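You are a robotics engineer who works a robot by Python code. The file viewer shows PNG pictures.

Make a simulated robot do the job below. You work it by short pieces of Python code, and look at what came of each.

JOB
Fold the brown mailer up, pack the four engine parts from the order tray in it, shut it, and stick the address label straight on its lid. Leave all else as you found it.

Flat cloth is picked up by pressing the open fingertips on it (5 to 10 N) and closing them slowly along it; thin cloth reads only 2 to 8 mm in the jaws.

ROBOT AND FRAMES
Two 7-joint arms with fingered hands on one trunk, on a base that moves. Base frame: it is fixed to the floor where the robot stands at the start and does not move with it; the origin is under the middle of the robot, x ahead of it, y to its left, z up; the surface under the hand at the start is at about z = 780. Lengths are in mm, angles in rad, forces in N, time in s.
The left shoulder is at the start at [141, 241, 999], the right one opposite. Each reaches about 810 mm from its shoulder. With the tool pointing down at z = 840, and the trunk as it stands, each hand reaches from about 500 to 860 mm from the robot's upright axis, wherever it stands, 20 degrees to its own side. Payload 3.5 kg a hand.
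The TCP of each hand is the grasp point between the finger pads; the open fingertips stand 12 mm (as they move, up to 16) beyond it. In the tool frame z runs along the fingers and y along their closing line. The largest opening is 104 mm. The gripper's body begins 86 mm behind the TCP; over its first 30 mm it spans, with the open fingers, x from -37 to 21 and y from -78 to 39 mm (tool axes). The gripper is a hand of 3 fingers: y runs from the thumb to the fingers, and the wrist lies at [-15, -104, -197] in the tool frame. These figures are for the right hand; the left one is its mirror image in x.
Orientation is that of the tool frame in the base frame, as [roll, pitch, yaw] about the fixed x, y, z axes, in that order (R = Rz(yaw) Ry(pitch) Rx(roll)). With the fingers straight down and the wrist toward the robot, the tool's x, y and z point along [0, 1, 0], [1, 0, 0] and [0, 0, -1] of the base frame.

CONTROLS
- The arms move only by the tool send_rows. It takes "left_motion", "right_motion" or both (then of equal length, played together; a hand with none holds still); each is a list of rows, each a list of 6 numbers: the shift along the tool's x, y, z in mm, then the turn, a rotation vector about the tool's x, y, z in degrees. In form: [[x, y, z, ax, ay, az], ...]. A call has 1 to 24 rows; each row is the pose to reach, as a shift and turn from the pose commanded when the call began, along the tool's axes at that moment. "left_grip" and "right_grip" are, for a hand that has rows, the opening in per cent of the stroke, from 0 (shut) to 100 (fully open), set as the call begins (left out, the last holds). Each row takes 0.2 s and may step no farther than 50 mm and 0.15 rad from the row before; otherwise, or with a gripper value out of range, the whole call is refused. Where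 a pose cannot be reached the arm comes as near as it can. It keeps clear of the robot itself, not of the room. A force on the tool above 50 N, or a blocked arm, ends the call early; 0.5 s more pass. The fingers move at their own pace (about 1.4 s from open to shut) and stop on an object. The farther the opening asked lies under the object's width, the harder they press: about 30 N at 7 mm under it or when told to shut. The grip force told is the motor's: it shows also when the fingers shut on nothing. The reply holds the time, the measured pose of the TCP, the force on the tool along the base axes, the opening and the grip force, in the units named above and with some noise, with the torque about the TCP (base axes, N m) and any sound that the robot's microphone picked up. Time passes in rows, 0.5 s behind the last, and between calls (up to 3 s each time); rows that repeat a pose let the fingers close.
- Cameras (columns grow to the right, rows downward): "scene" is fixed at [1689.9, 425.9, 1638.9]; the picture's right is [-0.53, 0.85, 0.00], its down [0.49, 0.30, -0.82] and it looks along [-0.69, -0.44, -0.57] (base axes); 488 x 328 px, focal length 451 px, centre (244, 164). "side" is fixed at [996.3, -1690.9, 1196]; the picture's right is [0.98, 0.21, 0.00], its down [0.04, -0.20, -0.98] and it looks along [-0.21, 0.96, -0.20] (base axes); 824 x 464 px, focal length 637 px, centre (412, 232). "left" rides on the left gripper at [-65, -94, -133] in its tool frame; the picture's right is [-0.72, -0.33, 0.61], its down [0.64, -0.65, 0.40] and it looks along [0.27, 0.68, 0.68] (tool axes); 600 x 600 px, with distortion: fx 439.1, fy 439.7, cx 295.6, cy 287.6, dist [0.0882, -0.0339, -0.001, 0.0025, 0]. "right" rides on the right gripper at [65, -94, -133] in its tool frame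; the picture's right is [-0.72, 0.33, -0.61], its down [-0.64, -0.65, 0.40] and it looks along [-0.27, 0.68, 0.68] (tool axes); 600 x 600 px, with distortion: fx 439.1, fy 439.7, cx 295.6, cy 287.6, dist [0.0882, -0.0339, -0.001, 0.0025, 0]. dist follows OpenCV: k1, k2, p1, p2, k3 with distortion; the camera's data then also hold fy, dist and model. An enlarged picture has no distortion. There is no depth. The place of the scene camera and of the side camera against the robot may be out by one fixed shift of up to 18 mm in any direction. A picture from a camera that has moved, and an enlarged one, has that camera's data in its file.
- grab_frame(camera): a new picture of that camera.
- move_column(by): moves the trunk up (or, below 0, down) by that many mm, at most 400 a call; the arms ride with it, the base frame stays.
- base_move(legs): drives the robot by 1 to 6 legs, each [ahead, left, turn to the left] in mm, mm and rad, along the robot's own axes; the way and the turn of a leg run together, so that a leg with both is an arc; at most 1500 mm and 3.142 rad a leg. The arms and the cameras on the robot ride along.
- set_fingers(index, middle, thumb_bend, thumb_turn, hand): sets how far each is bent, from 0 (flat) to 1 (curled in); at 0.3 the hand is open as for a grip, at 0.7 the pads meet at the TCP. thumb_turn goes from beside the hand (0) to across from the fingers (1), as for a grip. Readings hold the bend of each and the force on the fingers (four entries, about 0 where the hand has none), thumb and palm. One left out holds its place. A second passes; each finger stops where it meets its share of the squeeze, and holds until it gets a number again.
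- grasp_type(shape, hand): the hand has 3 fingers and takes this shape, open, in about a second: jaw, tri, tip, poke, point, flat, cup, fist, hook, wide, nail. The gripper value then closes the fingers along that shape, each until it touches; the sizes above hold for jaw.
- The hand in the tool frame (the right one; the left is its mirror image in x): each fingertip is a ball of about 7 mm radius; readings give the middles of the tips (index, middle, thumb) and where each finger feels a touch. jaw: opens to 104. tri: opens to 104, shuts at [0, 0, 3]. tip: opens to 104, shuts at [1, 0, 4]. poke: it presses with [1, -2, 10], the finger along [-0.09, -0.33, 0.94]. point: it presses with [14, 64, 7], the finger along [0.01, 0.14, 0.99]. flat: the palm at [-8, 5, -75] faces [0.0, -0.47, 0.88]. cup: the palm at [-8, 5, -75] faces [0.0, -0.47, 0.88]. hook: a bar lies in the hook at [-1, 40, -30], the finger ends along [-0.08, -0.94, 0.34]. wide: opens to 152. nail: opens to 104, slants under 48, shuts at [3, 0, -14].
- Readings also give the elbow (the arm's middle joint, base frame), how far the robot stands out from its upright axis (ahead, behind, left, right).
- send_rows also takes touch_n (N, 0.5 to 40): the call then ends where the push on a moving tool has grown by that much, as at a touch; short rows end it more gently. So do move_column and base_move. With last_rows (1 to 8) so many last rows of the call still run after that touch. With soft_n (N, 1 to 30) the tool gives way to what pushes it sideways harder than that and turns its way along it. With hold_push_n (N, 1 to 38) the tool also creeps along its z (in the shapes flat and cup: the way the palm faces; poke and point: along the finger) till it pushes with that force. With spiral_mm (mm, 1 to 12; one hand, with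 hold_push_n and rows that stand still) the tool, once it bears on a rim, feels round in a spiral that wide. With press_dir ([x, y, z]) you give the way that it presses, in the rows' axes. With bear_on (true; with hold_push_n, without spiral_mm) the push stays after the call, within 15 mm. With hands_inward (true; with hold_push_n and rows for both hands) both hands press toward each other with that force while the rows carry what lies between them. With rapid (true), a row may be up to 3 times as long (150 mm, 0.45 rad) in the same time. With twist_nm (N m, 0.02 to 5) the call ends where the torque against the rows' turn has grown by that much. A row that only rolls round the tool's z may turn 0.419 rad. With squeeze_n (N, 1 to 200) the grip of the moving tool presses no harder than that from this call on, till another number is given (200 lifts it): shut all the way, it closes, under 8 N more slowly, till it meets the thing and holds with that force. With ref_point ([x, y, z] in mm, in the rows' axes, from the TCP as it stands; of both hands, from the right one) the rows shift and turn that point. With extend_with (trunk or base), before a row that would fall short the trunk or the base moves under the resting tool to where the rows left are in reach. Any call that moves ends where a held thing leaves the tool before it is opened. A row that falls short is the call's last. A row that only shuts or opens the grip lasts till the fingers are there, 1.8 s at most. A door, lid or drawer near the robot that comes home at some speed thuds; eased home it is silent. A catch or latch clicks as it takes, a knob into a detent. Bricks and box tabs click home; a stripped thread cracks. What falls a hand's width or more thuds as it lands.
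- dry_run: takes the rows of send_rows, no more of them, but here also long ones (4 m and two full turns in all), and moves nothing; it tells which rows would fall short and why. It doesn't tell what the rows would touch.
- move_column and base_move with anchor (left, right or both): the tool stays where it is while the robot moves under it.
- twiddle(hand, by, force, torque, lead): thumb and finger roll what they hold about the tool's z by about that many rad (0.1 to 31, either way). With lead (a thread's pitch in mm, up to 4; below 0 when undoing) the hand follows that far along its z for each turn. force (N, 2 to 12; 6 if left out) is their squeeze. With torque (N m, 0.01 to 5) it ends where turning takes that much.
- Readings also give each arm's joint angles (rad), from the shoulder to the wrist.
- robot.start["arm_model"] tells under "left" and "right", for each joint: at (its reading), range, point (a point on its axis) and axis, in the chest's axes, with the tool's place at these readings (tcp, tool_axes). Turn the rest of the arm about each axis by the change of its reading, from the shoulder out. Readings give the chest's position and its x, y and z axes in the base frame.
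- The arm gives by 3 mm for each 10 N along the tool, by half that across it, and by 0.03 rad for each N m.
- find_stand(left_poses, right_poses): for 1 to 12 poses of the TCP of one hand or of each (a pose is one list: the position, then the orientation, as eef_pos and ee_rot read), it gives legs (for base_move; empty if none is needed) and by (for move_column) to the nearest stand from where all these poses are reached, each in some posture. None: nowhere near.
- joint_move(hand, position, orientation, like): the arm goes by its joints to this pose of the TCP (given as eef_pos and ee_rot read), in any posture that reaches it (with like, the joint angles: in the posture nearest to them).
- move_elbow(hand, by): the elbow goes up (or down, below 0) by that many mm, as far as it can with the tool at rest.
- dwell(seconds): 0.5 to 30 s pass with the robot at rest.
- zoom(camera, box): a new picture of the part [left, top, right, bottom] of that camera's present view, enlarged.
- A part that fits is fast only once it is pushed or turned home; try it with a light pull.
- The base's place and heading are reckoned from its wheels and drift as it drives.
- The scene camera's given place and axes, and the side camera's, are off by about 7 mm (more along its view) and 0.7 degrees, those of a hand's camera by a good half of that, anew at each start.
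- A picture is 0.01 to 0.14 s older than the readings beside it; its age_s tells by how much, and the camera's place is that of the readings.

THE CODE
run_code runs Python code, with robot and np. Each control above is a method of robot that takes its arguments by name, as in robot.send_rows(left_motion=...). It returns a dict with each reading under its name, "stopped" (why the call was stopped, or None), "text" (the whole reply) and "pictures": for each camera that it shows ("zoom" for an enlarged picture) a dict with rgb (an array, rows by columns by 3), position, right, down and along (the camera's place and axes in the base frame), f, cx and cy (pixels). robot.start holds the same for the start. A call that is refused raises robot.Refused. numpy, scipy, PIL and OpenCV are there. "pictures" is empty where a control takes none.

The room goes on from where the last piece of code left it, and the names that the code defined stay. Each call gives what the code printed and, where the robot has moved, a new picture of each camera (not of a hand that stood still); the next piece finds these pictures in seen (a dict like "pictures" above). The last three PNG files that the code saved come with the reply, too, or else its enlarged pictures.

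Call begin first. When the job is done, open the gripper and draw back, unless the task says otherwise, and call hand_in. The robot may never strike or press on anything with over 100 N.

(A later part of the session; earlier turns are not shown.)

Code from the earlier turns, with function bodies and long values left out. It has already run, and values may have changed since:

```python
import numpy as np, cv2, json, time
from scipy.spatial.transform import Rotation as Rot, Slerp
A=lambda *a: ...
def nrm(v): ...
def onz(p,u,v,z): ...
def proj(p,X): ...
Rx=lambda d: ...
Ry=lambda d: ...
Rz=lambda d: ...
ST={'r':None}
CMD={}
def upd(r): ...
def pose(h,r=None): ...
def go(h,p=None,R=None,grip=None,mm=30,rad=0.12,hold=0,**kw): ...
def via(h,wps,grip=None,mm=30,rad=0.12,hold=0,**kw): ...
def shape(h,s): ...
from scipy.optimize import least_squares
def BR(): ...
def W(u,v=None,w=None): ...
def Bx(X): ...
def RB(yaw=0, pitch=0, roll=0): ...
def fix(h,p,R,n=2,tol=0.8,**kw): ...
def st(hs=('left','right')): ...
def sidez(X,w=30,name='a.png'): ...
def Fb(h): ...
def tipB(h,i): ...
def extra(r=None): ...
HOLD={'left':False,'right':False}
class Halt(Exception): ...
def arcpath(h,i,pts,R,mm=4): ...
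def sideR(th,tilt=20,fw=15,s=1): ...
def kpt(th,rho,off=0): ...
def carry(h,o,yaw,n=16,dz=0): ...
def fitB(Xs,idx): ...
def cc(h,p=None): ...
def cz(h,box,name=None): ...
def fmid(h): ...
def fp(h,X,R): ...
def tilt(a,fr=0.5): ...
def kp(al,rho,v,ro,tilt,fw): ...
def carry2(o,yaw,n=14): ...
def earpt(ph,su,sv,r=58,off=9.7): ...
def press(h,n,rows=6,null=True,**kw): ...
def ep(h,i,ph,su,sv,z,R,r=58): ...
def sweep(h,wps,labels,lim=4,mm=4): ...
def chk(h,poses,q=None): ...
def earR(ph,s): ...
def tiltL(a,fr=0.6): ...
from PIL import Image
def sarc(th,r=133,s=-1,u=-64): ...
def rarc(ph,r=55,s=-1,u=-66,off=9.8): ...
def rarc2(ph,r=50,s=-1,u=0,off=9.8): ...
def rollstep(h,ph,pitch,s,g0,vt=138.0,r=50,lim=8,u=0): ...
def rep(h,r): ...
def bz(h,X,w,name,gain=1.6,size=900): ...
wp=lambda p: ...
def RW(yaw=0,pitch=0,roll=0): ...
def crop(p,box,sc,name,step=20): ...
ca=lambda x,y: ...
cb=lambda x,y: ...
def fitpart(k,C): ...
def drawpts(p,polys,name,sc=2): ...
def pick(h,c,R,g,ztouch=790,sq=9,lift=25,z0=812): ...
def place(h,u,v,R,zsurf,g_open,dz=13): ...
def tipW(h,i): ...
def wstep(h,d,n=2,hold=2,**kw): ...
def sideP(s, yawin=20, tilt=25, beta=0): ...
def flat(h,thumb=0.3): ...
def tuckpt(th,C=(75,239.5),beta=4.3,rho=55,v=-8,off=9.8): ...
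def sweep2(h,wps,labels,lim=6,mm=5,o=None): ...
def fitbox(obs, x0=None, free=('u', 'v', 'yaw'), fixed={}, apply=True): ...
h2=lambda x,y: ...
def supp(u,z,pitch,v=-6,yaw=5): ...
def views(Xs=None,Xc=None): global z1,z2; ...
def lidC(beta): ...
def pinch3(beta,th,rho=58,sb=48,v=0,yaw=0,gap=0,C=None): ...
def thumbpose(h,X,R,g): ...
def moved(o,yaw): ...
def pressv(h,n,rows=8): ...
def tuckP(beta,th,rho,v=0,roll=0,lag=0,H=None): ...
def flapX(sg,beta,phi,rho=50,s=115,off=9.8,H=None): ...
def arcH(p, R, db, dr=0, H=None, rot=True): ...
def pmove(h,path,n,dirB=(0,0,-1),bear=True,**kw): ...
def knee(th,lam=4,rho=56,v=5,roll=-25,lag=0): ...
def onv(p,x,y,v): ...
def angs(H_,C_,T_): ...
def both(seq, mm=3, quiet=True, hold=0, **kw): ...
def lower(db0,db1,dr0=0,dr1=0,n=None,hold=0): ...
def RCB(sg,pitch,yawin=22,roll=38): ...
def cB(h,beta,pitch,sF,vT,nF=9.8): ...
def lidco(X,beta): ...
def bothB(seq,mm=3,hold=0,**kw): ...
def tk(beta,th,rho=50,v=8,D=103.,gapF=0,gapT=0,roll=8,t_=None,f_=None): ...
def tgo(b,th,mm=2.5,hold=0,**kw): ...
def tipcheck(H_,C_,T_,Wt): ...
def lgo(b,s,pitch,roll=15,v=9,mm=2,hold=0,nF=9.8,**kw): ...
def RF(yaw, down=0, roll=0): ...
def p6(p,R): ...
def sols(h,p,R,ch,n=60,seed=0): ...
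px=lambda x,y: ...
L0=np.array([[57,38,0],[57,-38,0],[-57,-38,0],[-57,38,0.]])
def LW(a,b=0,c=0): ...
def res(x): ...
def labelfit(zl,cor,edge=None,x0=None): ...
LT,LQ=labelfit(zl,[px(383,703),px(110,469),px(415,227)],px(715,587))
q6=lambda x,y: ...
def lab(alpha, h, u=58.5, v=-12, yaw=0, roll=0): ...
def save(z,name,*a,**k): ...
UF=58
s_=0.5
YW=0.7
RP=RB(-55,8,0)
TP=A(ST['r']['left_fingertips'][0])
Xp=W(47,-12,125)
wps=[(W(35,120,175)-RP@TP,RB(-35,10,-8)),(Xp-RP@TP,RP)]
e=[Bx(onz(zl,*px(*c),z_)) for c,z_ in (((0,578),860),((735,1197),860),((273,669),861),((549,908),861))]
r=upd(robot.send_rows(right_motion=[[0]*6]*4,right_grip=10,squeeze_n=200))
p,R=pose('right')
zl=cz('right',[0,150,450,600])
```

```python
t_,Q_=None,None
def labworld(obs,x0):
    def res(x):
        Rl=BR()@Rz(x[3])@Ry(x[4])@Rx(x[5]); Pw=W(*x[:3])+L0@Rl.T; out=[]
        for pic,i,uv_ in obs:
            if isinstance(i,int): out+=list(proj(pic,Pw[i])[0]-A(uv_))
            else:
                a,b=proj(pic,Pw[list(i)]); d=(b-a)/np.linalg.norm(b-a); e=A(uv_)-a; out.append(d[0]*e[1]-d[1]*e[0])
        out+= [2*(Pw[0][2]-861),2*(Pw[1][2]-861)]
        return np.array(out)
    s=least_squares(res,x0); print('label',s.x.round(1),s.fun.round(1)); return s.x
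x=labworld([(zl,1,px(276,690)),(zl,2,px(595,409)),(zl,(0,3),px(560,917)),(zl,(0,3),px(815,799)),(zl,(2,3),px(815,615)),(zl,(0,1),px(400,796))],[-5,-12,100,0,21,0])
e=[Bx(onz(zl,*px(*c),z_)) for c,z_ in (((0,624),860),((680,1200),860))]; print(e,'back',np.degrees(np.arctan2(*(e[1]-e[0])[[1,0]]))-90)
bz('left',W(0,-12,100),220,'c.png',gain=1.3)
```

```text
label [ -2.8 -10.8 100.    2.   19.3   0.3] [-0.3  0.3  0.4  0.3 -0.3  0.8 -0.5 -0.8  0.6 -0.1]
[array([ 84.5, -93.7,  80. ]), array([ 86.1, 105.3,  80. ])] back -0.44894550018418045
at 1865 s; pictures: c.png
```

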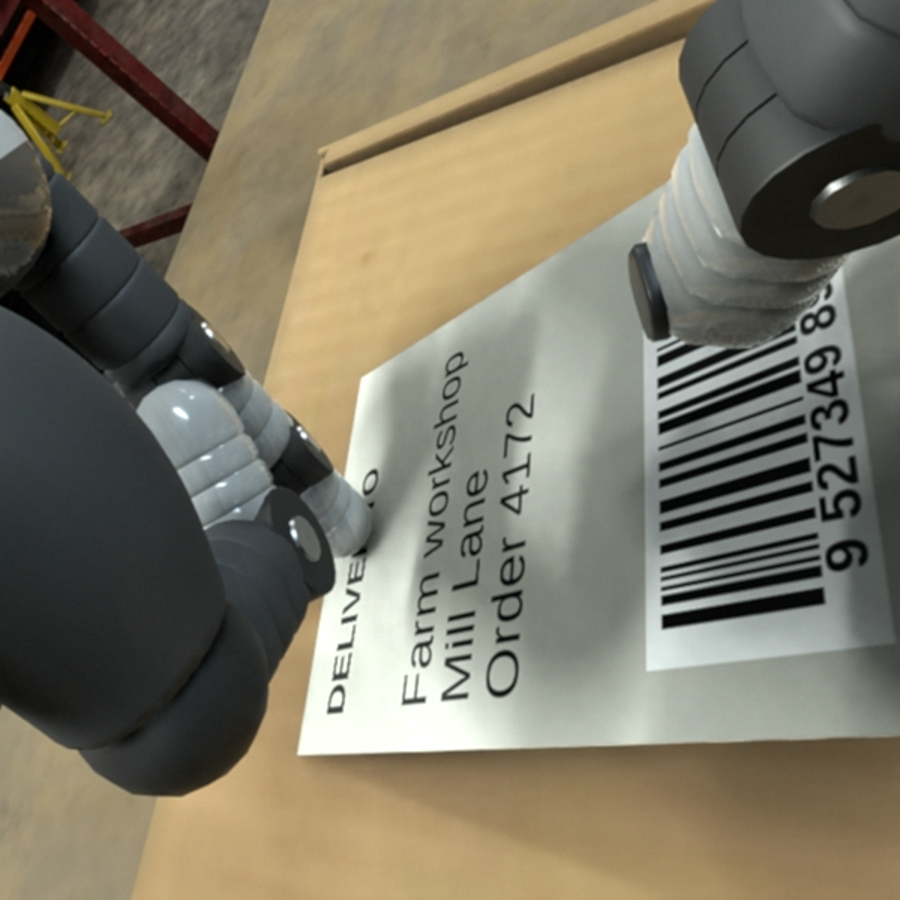

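```python
p,R=pose('right'); CMD.clear()
go('right',p+BR()@A(4,0,0),R,mm=1.2,quiet=True)
p,R=pose('left'); go('left',p+A(0,0,45),R,mm=4,quiet=True)
zs=sidez(W(0,-20,100),70,'c.png')
r=upd(robot.send_rows(right_motion=[[0]*6]*7,right_grip=0,squeeze_n=5)); extra(r); CMD.clear(); HOLD['right']=True
print(r['right_finger forces'],r['right_fingertips'],r.get('right_touch'))
p,R=pose('right'); go('right',p+A(0,0,10),R,mm=2,hold=1,quiet=True)
zs=sidez(W(0,-20,100),70,'b.png')
zl=cz('right',[0,150,450,600]); Image.fromarray(np.clip(zl['rgb']*1.1,0,255).astype('uint8')).resize((1200,1200),Image.BICUBIC).save('a.png')
```

```text
[2.7, 1.6, 0.0, 0.0, 4.1, 0.0] [[6.8, 4.2, 4.3], [-11.7, 4.8, 2.7], [-0.4, -8.5, 3.5]] [[6.6, -0.4, 2.8], [-10.9, -1.2, 3.4], [0.2, -1.9, 3.0]]
at 1872 s; pictures: scene, right, left, side, c.png, b.png, a.png
```

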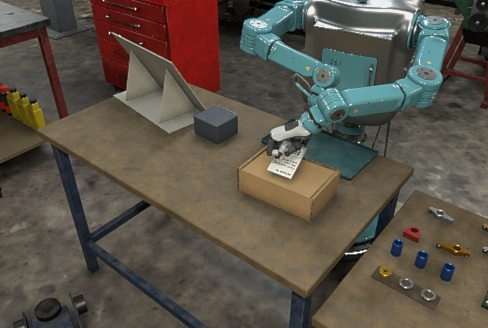

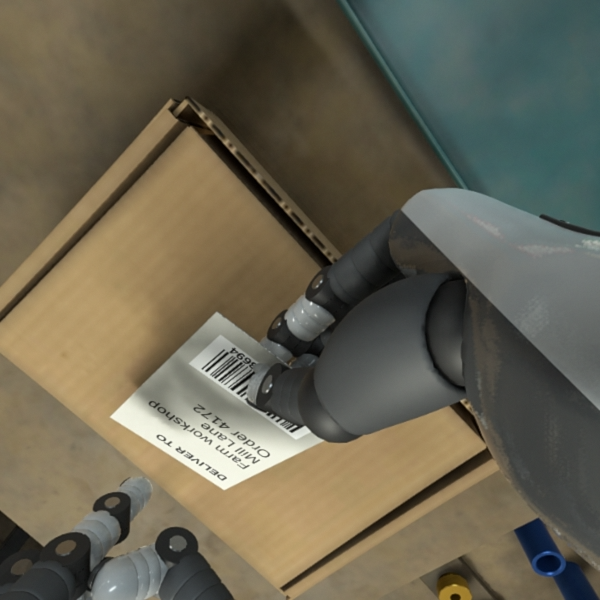

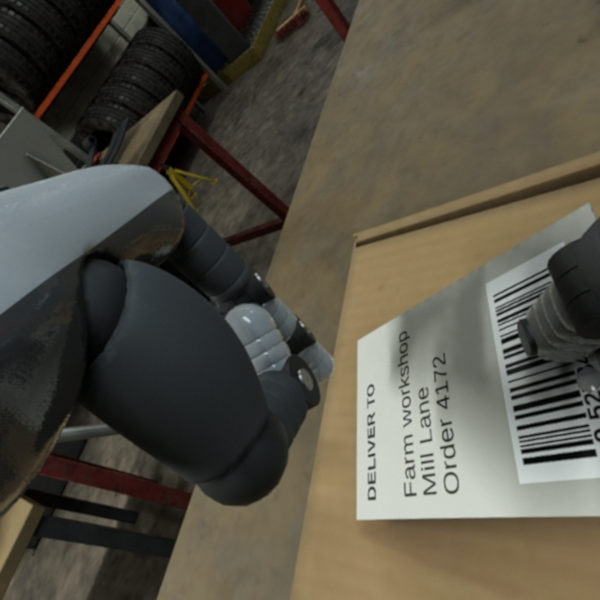

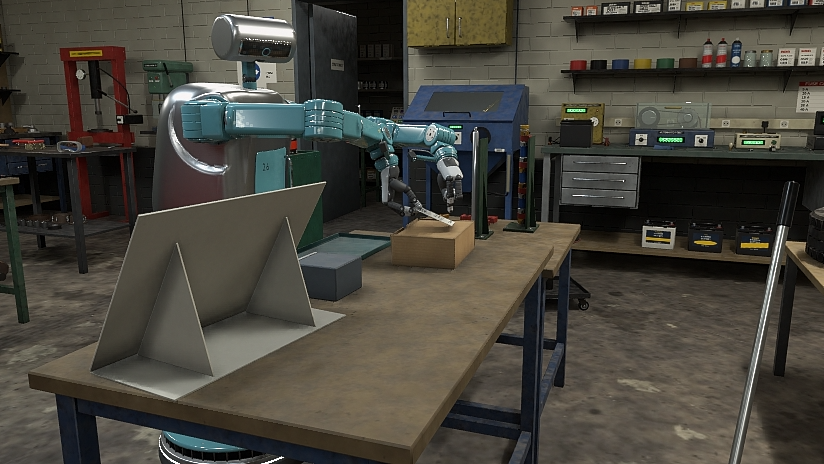

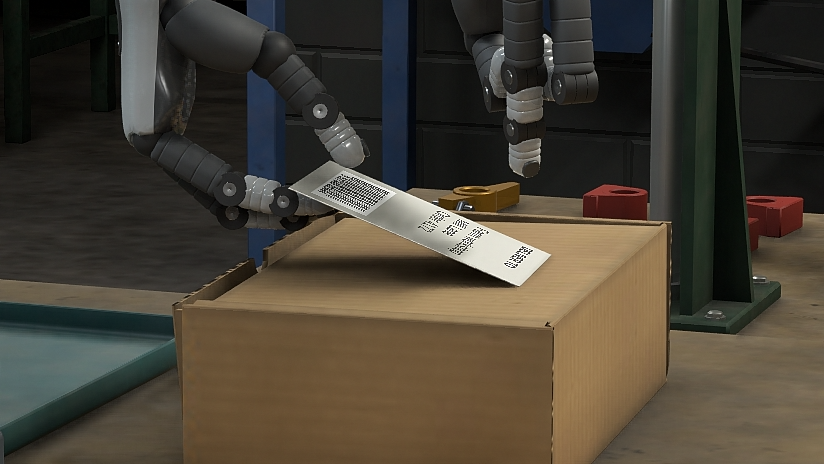

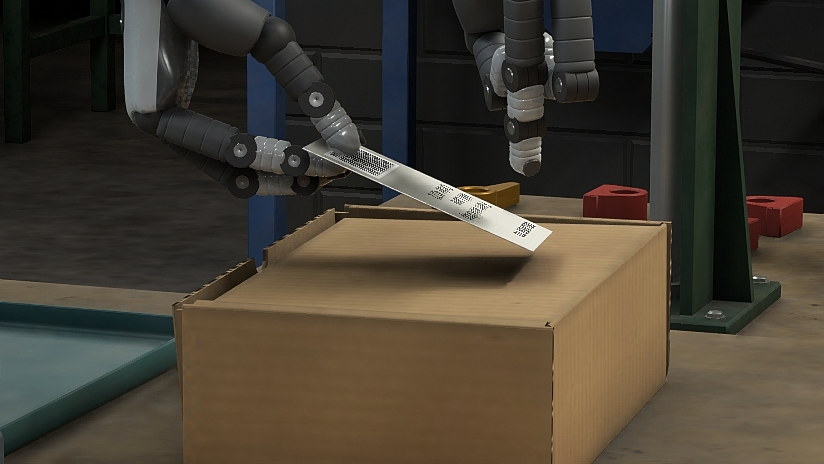

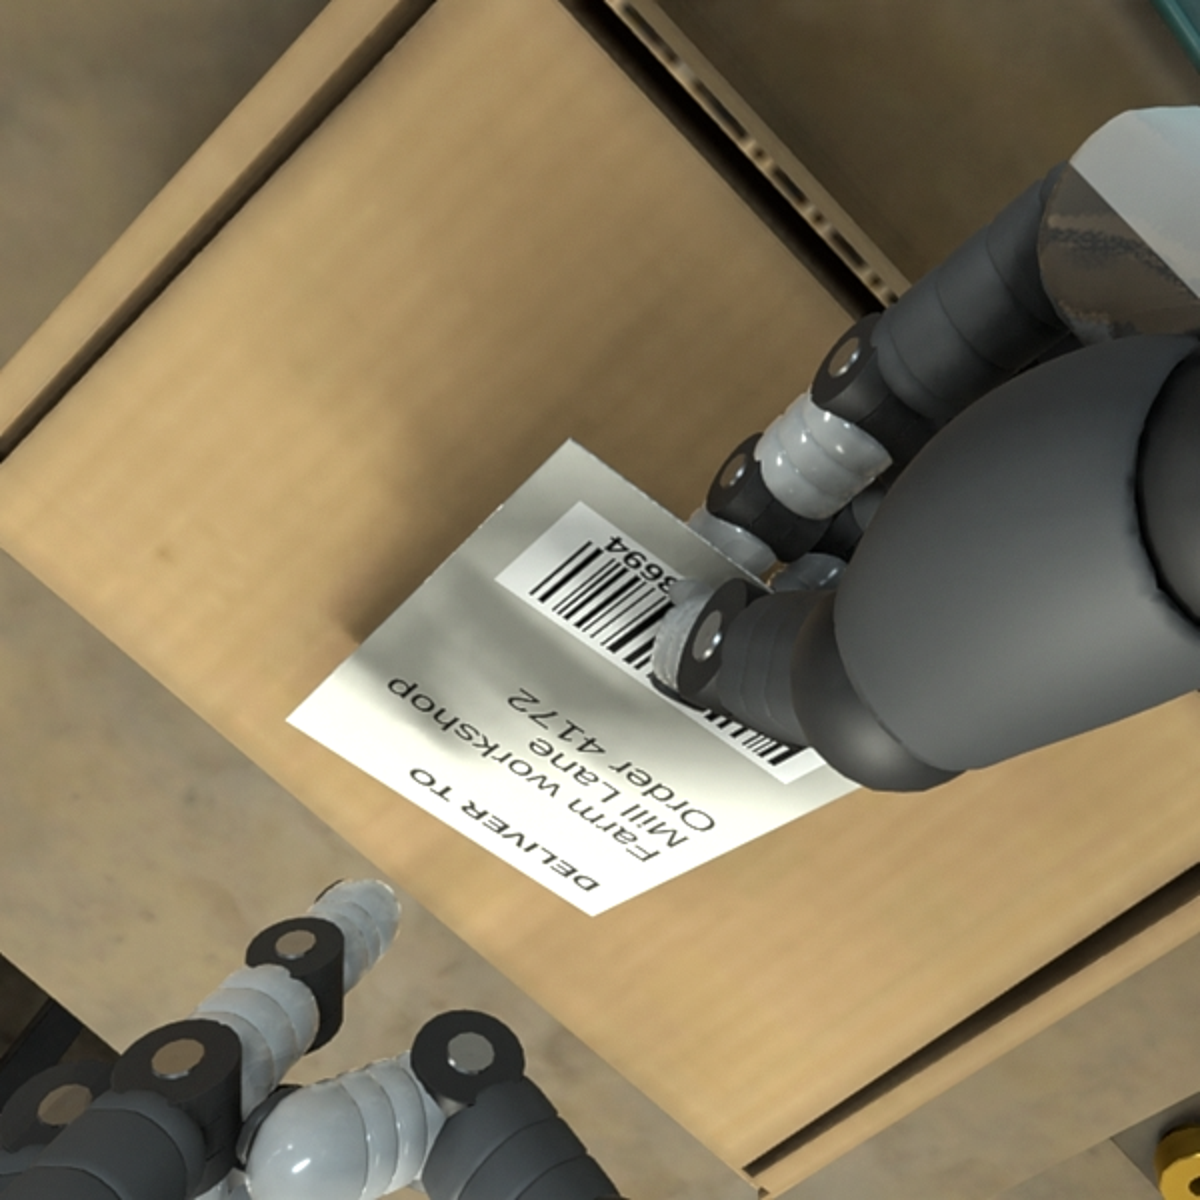

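```python
LT,LQ=labelfit(zl,[px(592,916),px(285,719),px(570,438)],px(857,788),x0=[-1.5,-6.6,49.4,0.08,0,0.0])
p,R=pose('left'); CMD.pop('left',None); go('left',p+BR()@A(0,40,25),R,mm=10,quiet=True)
shape('left','jaw'); go('left',grip=38,hold=6,quiet=True,squeeze_n=200)
tl=np.array(ST['r']['left_fingertips'],float); print(tl,ST['r']['right_finger forces'])
def RPIN(gam):
    d=nrm(tl[0]-tl[2]); zt=A(0,0,1.); zt=nrm(zt-d*(d@zt)); T_=np.c_[np.cross(d,zt),d,zt]
    g=np.radians(gam); y=A(0,-1,0); z=A(np.sin(g),0,-np.cos(g)); return BR()@np.c_[np.cross(y,z),y,z]@T_.T
RP=RPIN(17); TP=(tl[0]+tl[2])/2
chk('left',[(W(46,-12,z_)-RP@TP,RP) for z_ in (140,112,88)])
print([Bx(W(46,-12,94)-RP@TP+RP@t) for t in list(tl)+[A(-65,-94,-133)]])
pp,RR=lab(24,88,u=59,yaw=0.5); print('hand axes',(BR().T@RR).round(2))
```

```text
label in tool [-4.8 -7.9 48.8] [ 6.7 -3.8 -0.2] res [-0.2 -0.   0.2  0.1  0.1 -0.   0.1 -0.7]
[[ -6.6  26.4   5.1]
 [ 11.1  27.    3.7]
 [ -0.3 -27.2   3. ]] [2.8, 1.4, 0.1, 0.1, 4.2, 0.0]
  err 0.0 q [1.56, 0.18, -1.31, 0.89, 1.73, -0.99, -1.08] marg 0.58 {'table': 221, 'tray': 232, 'disp': 385, 'board': 559}
  err 0.0 q [1.52, 0.16, -1.32, 0.87, 1.72, -0.95, -1.12] marg 0.57 {'table': 193, 'tray': 209, 'disp': 373, 'board': 558}
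  err 0.0 q [1.48, 0.15, -1.32, 0.83, 1.72, -0.92, -1.17] marg 0.55 {'table': 169, 'tray': 190, 'disp': 364, 'board': 558}
[array([ 46., -39.,  94.]), array([ 62.5, -37.5, 100.4]), array([46., 15., 94.]), array([-62. ,  79. , 200.7])]
hand axes [[-0.1 -0.5  0.9]
 [-1.   0.  -0.1]
 [ 0.  -0.9 -0.5]]
at 1877 s; pictures: scene, left, side
```

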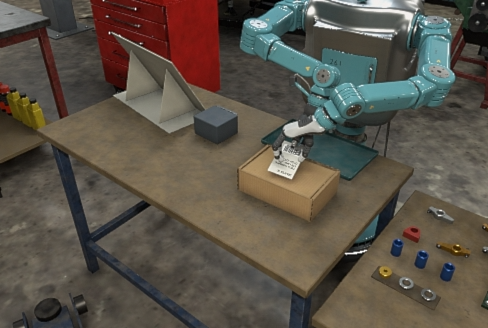

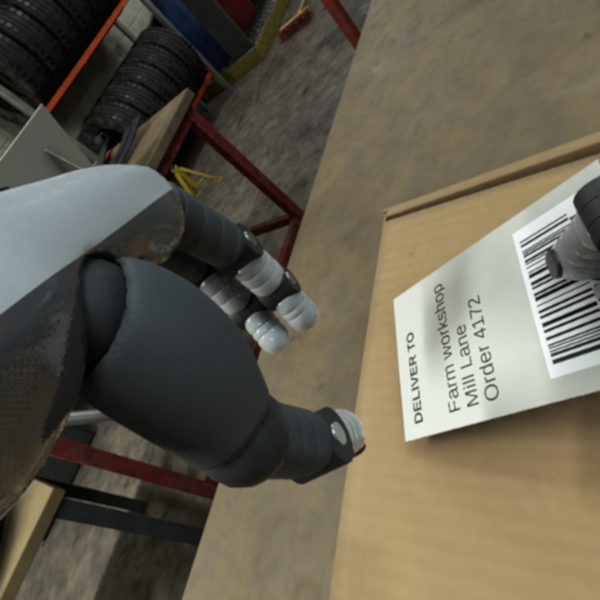

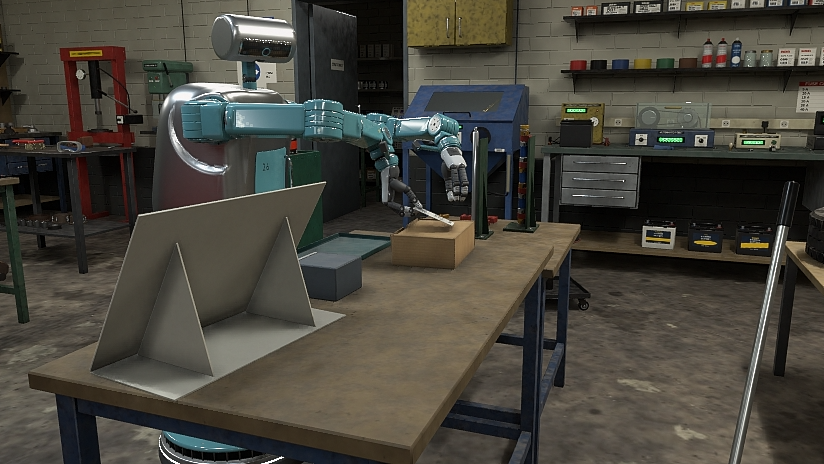

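```python
UF=60; YW=0.4; CMD.clear()
go('right',*lab(23,90,u=UF,yaw=YW),mm=3,rad=0.025,hold=1,quiet=True); fix('right',*lab(23,86,u=UF,yaw=YW),n=2,tol=0.6)
via('left',[(W(55,5,150)-RP@TP,RP),(W(48,-12,118)-RP@TP,RP)],mm=8,rad=0.06,hold=1,quiet=True); fix('left',W(48,-12,110)-RP@TP,RP)
CMD.pop('right',None); fix('right',*lab(23,80.8,u=UF,yaw=YW),n=3,tol=0.6)
p,R=pose('right'); print([Bx(x) for x in p+(LT+L0@LQ.T)@R.T],ST['r']['right_finger forces']); st()
zl=cz('right',[0,150,450,600]); Image.fromarray(np.clip(zl['rgb']*1.1,0,255).astype('uint8')).resize((1200,1200),Image.BICUBIC).save('a.png')
zs=sidez(W(0,-20,100),70,'b.png')
```

```text
[array([60.1, 26.1, 80.5]), array([ 59.9, -49.9,  80.3]), array([-45. , -49.7, 124.8]), array([-44.8,  26.3, 125. ])] [3.0, 1.6, 0.0, 0.0, 4.5, 0.0]
L tcp [ 47.9 -10.4 114.7] F [-0.2  0.6 -0.1] tips [[45.7, -37.6, 109.8], [62.2, -36.1, 116.2], [45.8, 16.5, 109.9]] ff [0.0, 0.0, 0.1, 0.0, 0.0, 0.1] bend [0.55, 0.55, 0.55, 1.0]
R tcp [-39.  -13.2 120.1] F [-0.3 -0.1  1.4] tips [[-37.6, -18.3, 114.7], [-37.6, -3.0, 113.4], [-32.4, -13.3, 125.0]] ff [3.0, 1.6, 0.0, 0.0, 4.5, 0.0] bend [0.71, 0.7, 0.7, 1.0]
at 1887 s; pictures: scene, right, left, side, a.png, b.png
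```

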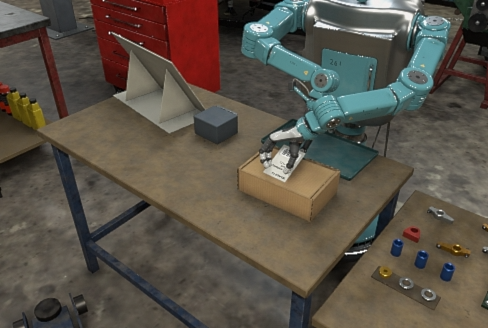

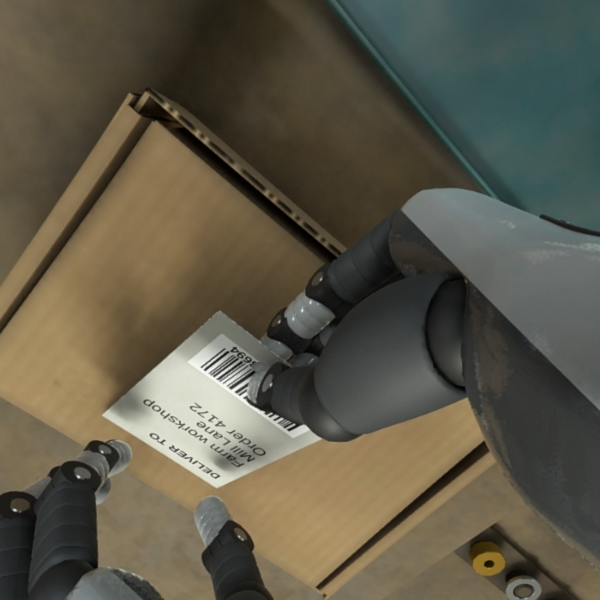

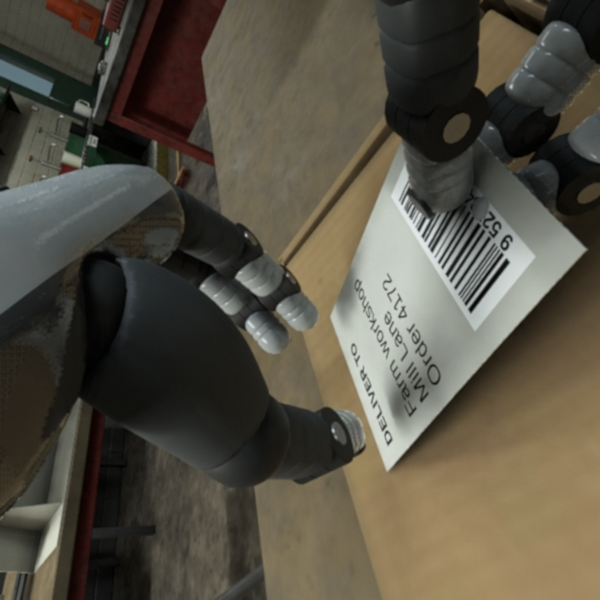

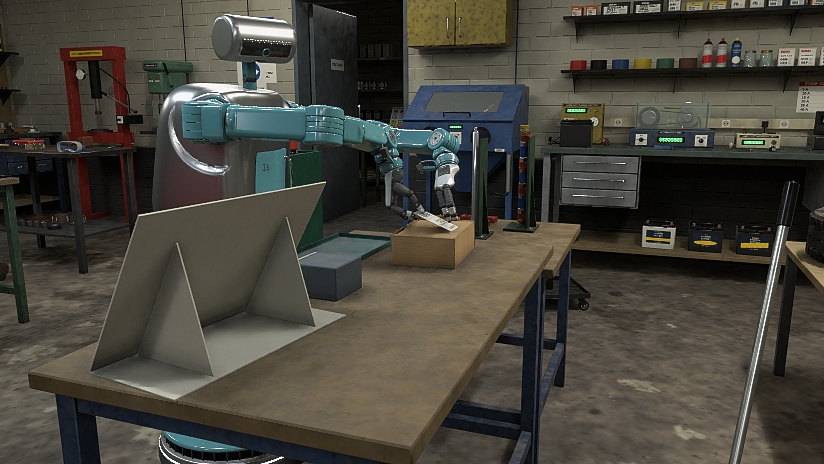

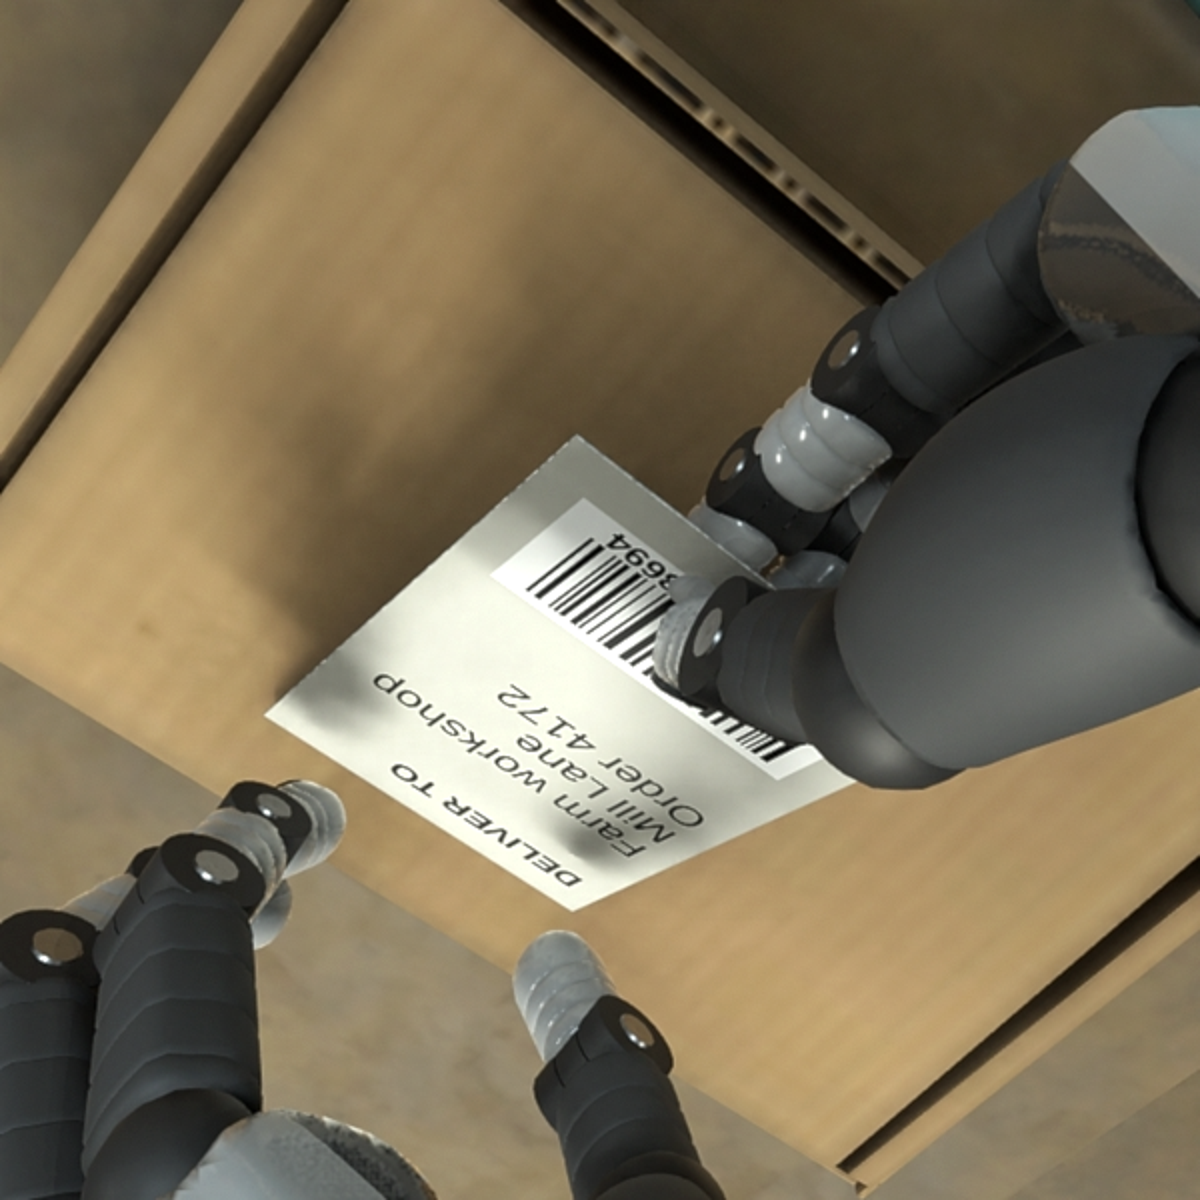

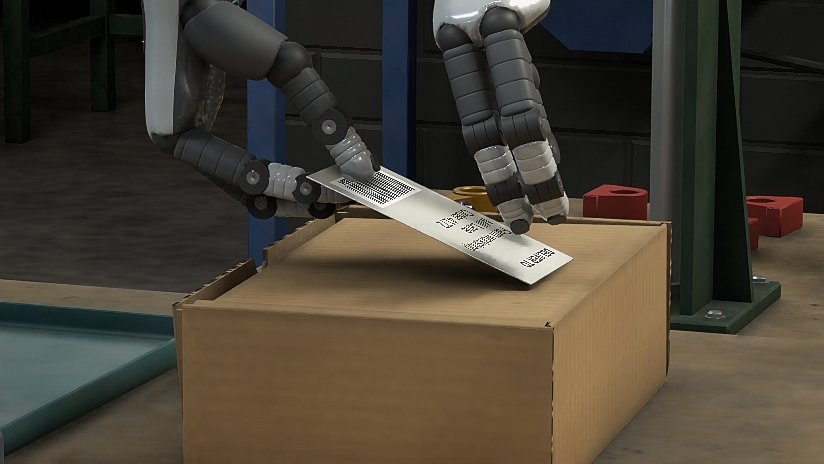

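```python
t_,Q_=labelfit(zl,[px(573,911),px(264,715),px(577,434)],px(852,782),x0=[-4.8,-7.9,48.8,0.11,-0.05,0.0])
p,R=pose('right'); Pw=p+(t_+L0@Q_.T)@R.T; print('corners',[Bx(x) for x in Pw])
Rl=BR().T@R@Q_; print('label yaw,pitch,roll',np.degrees(Rot.from_matrix(Rl).as_euler('ZYX')).round(2))
e=[Bx(onz(zl,*px(*c),z_)) for c,z_ in (((0,661),860),((835,1170),860),((0,494),860),((348,0),857.5),((838,1166),860.7),((1200,884),858))]; print(e)
print('back',np.degrees(np.arctan2(*(e[1]-e[0])[[1,0]]))-90,'right',np.degrees(np.arctan2(*(e[2]-e[3])[[1,0]])),'left',np.degrees(np.arctan2(*(e[4]-e[5])[[1,0]])))
```

```text
label in tool [-4.7 -7.7 46.7] [ 7.7 -1.6 -1.3] res [-0.1  0.   0.1  0.   0.   0.   0.1 -0.3]
corners [array([59.4, 24.1, 80.9]), array([ 57.3, -51.8,  83.3]), array([-48.2, -47.6, 126.1]), array([-46.2,  28.3, 123.7])]
label yaw,pitch,roll [-2.3 22.  -2. ]
[array([ 82.7, -97. ,  80. ]), array([ 82.2, 118.1,  80. ]), array([  50.4, -114.2,   80. ]), array([ -63. , -114.6,   77.5]), array([ 80.1, 117.1,  80.7]), array([-30.1, 122.2,  78. ])]
back 0.1364673372303855 right 0.20678513717542532 left -2.6626377977794706
at 1887 s; pictures: none, as the robot has not moved
```

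```python
LT,LQ=t_,Q_
p,R=pose('right'); CMD.pop('right',None); go('right',p+A(0,0,4),R,mm=1.5,quiet=True)
go('right',*lab(22.5,85,u=UF,yaw=0.2),mm=1.5,rad=0.012,hold=2,quiet=True); fix('right',*lab(22.5,84.5,u=UF,yaw=0.2),n=1,tol=0.8)
def autocorn(zl,guess,w=14):
    g=cv2.cvtColor(zl['rgb'],cv2.COLOR_RGB2GRAY).astype('float32'); c=np.array(guess,'float32').reshape(-1,1,2)
    return cv2.cornerSubPix(g,c,(5,5),(-1,-1),(3,40,0.01)).reshape(-1,2)
zl=cz('right',[0,150,450,600]); Image.fromarray(np.clip(zl['rgb']*1.1,0,255).astype('uint8')).resize((1200,1200),Image.BICUBIC).save('a.png')
zs=sidez(W(0,-20,100),70,'b.png'); st()
```

```text
L tcp [ 47.9 -10.5 114.6] F [-0.1  0.1  0.1] tips [[45.7, -37.7, 109.7], [62.2, -36.2, 116.1], [45.8, 16.4, 109.8]] ff [0.1, 0.1, 0.1, 0.0, 0.0, 0.0] bend [0.55, 0.55, 0.55, 1.0]
R tcp [-38.7 -17.2 121.8] F [ 0.8  1.  -0.1] tips [[-37.1, -22.0, 116.3], [-37.7, -6.7, 115.4], [-32.0, -17.3, 126.6]] ff [3.0, 1.5, 0.0, 0.1, 4.5, 0.1] bend [0.71, 0.7, 0.7, 1.0]
at 1890 s; pictures: scene, right, side, a.png, b.png
```

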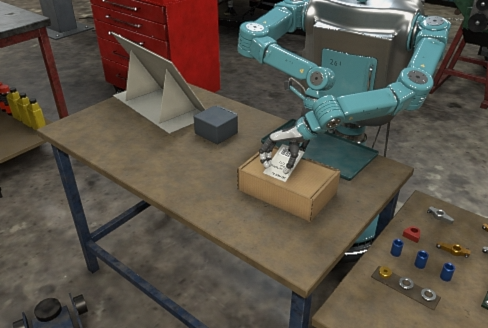

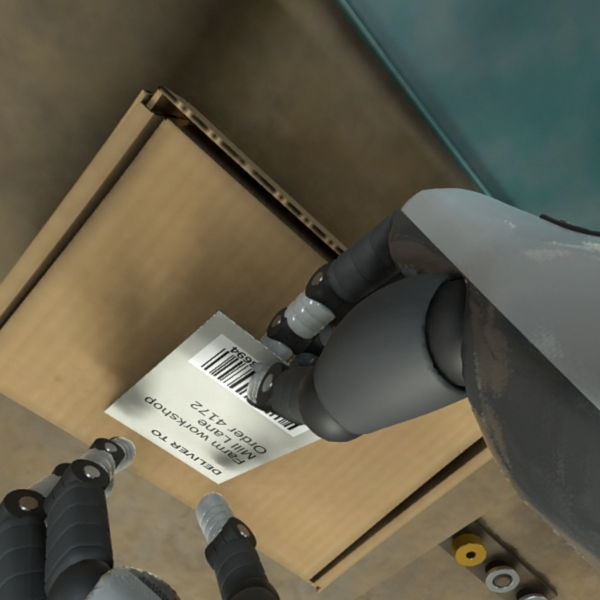

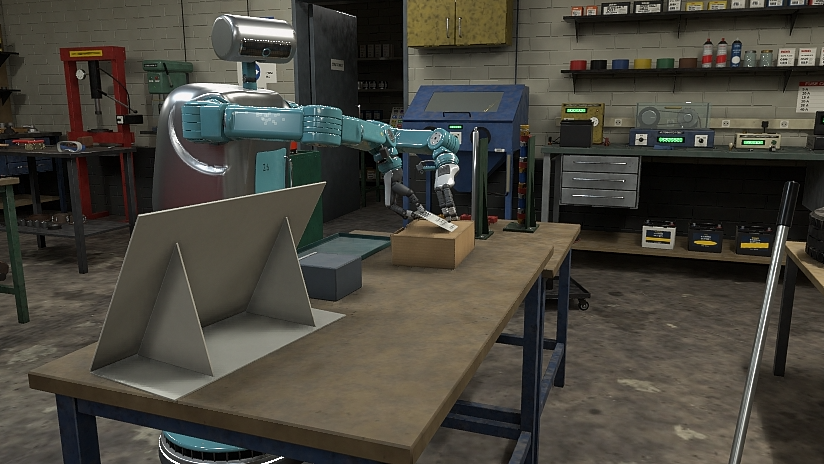

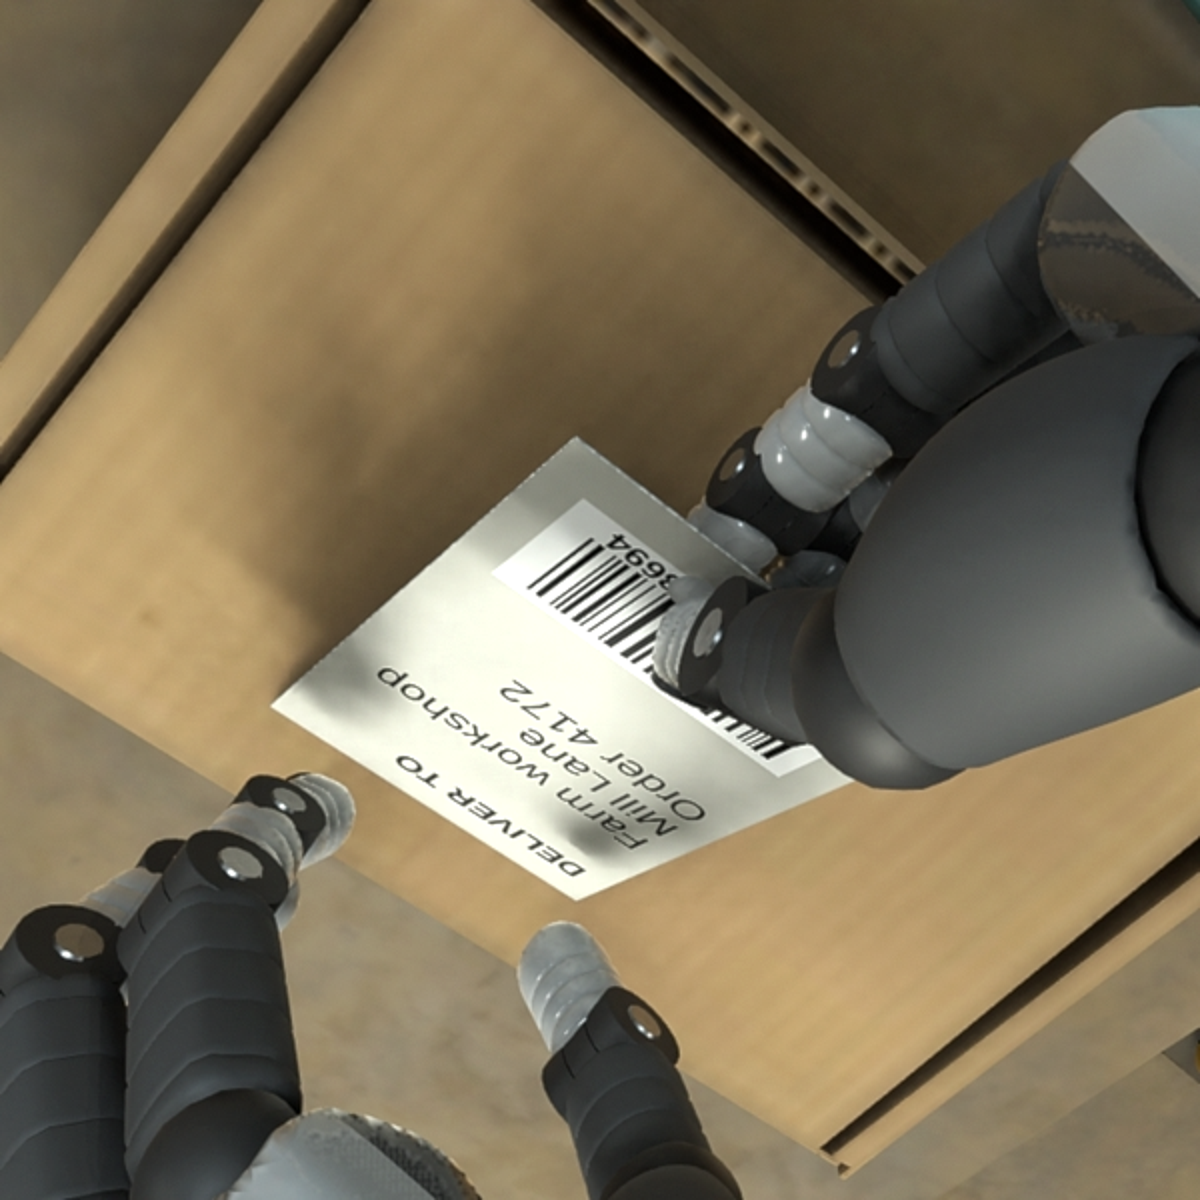

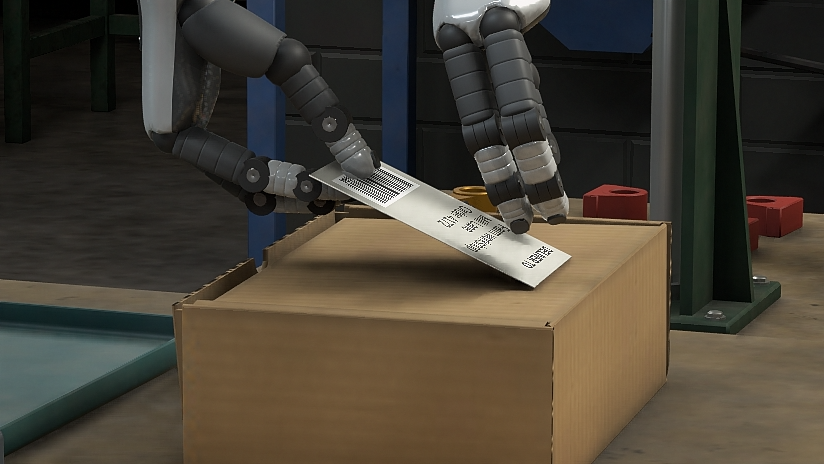

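```python
s_=0.5
cor=[px(577,900),px(271,706),px(577,436)]; edge=px(851,783)
t_,Q_=labelfit(zl,cor,edge,x0=[-4.7,-7.7,46.7,0.12,-0.03,0])
p,R=pose('right'); Pw=p+(t_+L0@Q_.T)@R.T
print(Bx(Pw).round(1))
Rl=BR().T@R@Q_; print('label yaw',np.degrees(np.arctan2(-Rl[0,1],Rl[1,1])),np.degrees(np.arctan2(Rl[1,0],Rl[0,0])))
for a,b in [((0,651),(822,1155)),((0,487),(371,0))]:
    P1=Bx(onz(zl,*px(*a),860)); P2=Bx(onz(zl,*px(*b),860)); d=P2-P1
    print(P1.round(1),P2.round(1),np.degrees(np.arctan2(d[1],d[0])))
st()
zl2=cz('right',[0,150,450,600],'c.png'); Image.fromarray(zl2['rgb']).resize((1200,1200),Image.LANCZOS).save('c.png')
views(W(10,-10,100),W(10,-10,90))
```

```text
label in tool [-3.1 -7.5 47.6] [ 6.5 -1.8 -1.4] res [ 0.1  0.4 -0.  -0.3  0.1  0.2  0.4 -0.6]
[[ 58.3  22.8  81.5]
 [ 58.8 -53.2  81.6]
 [-45.7 -53.8 127.3]
 [-46.1  22.2 127.2]]
label yaw 0.36337732013254376 0.3312505353876988
[ 83.4 -98.3  80. ] [ 82.6 117.3  80. ] 90.18791603554004
[  52.2 -115.9   80. ] [ -61.8 -116.3   80. ] -179.811536063162
L tcp [ 47.9 -10.5 114.6] F [-0.1  0.1  0.1] tips [[45.7, -37.7, 109.7], [62.2, -36.2, 116.1], [45.8, 16.4, 109.8]] ff [0.1, 0.1, 0.1, 0.0, 0.0, 0.0] bend [0.55, 0.55, 0.55, 1.0]
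R tcp [-38.7 -17.2 121.8] F [ 0.8  1.  -0.1] tips [[-37.1, -22.0, 116.3], [-37.7, -6.7, 115.4], [-32.0, -17.3, 126.6]] ff [3.0, 1.5, 0.0, 0.1, 4.5, 0.1] bend [0.71, 0.7, 0.7, 1.0]
at 1890 s; pictures: c.png, b.png, a.png
```

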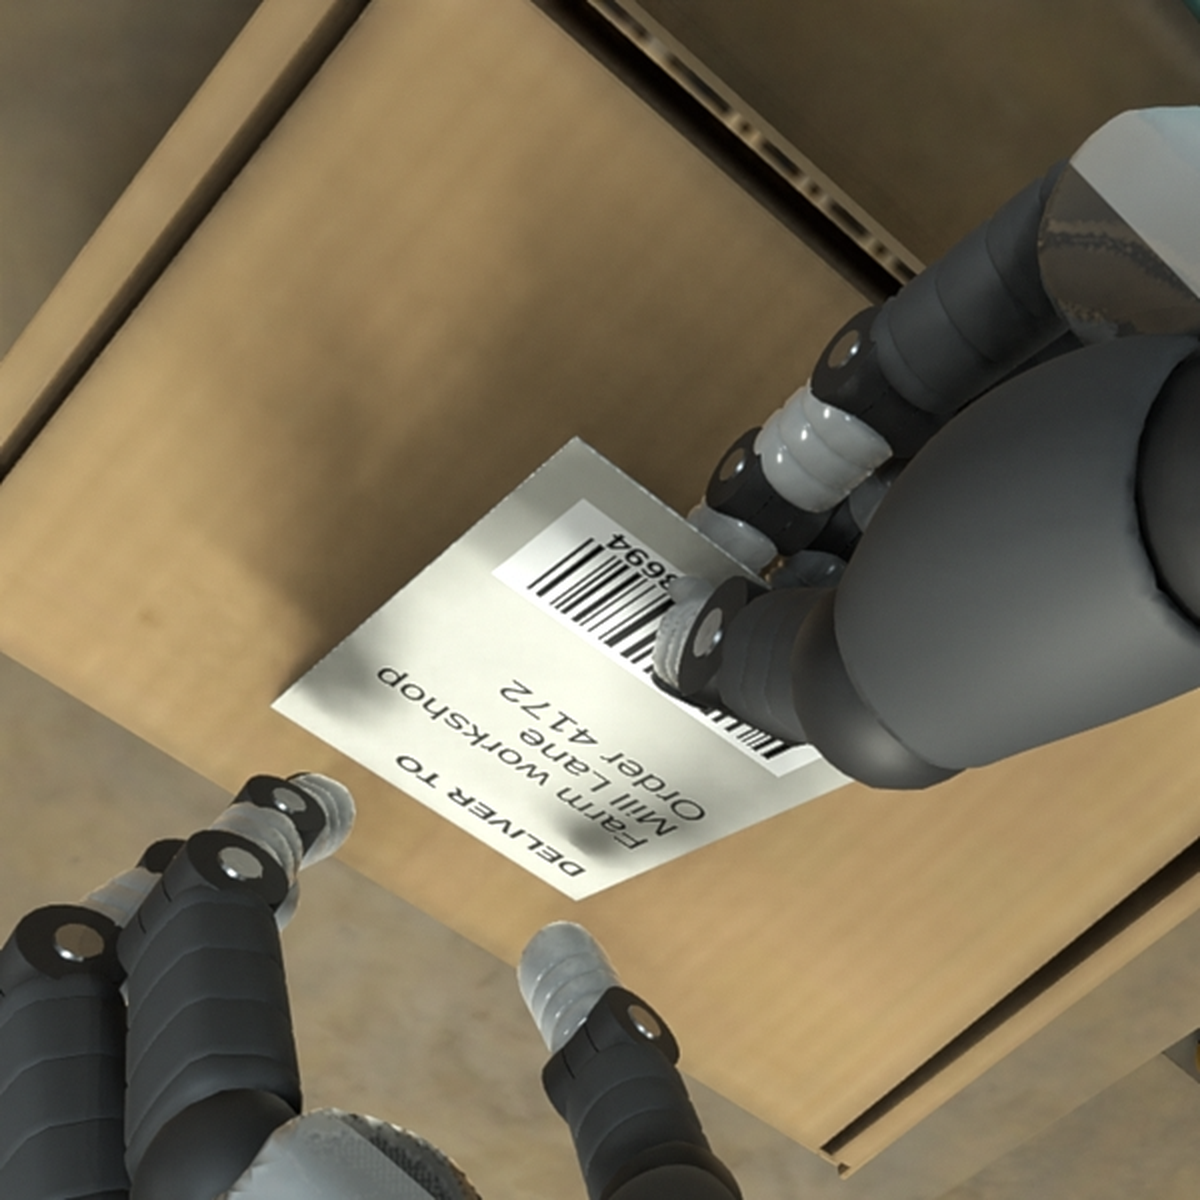

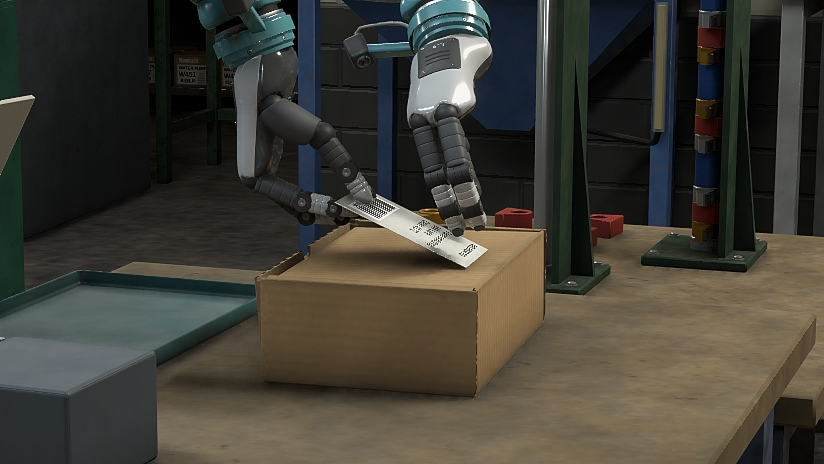

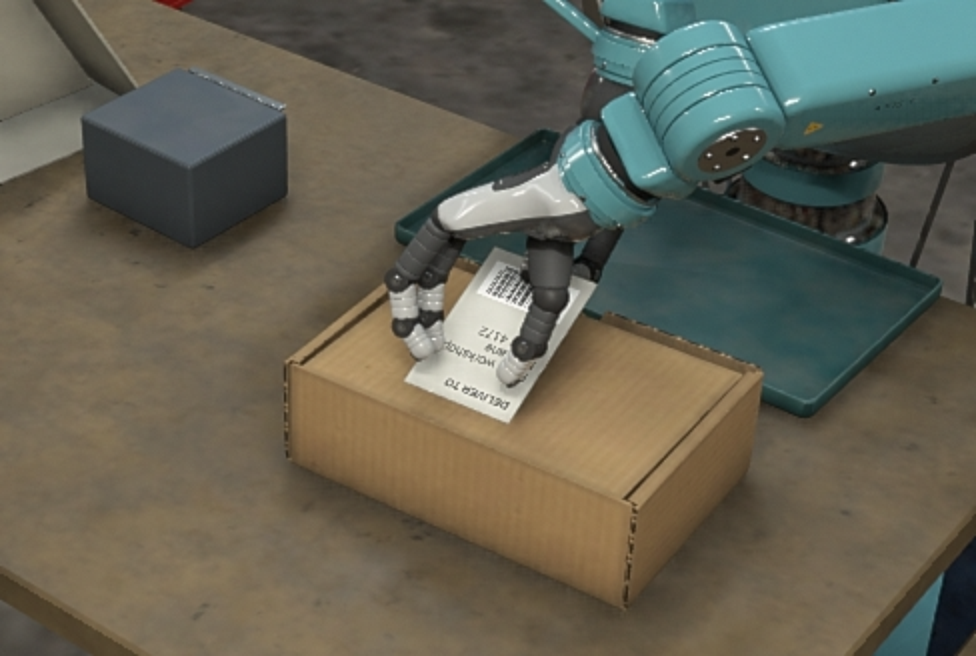

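```python
go('right',*lab(22.5,83.0,u=60.5,yaw=0.1),hold=2)
go('left',W(49,-14,99)-RP@TP,RP,hold=1)
r=go('left',W(49,-14,88)-RP@TP,RP,mm=1.5,touch_n=1.2)
st()
zl2=cz('right',[0,150,450,600],'c.png'); Image.fromarray(zl2['rgb']).resize((1200,1200),Image.LANCZOS).save('c.png')
views(W(10,-10,100),W(10,-10,90))
```

```text
R tcp [-37.3 -16.9 119.8] F [-0.2 -0.5 -0.7] tips [[-35.8, -21.7, 114.3], [-36.3, -6.4, 113.4], [-30.7, -16.9, 124.6]] ff [3.0, 1.5, 0.0, 0.0, 4.4, 0.1] bend [0.71, 0.7, 0.7, 1.0]
L tcp [ 49.3 -13.2 104.7] F [-0.3 -0.4 -0.2] tips [[47.1, -40.3, 99.8], [63.6, -38.8, 106.3], [47.2, 13.7, 99.8]] ff [0.0, 0.0, 0.0, 0.0, 0.0, 0.0] bend [0.55, 0.55, 0.55, 1.0]
touch at row 4
L tcp [ 50.6 -13.1 100.2] F [ 0.1 -0.6  0. ] tips [[48.4, -40.3, 95.3], [64.9, -38.8, 101.7], [48.5, 13.7, 95.4]] ff [0.0, 0.1, 0.1, 0.1, 0.3, 0.0] bend [0.55, 0.55, 0.55, 1.0]
L tcp [ 50.6 -13.1 100.2] F [ 0.1 -0.6  0. ] tips [[48.4, -40.3, 95.3], [64.9, -38.8, 101.7], [48.5, 13.7, 95.4]] ff [0.0, 0.1, 0.1, 0.1, 0.3, 0.0] bend [0.55, 0.55, 0.55, 1.0]
R tcp [-37.3 -16.9 119.8] F [1.1 0.2 0.6] tips [[-35.8, -21.7, 114.3], [-36.3, -6.4, 113.4], [-30.7, -16.9, 124.6]] ff [3.1, 1.4, 0.0, 0.1, 4.6, 0.0] bend [0.71, 0.7, 0.71, 1.0]
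at 1893 s; pictures: scene, left, side, c.png, b.png, a.png
```

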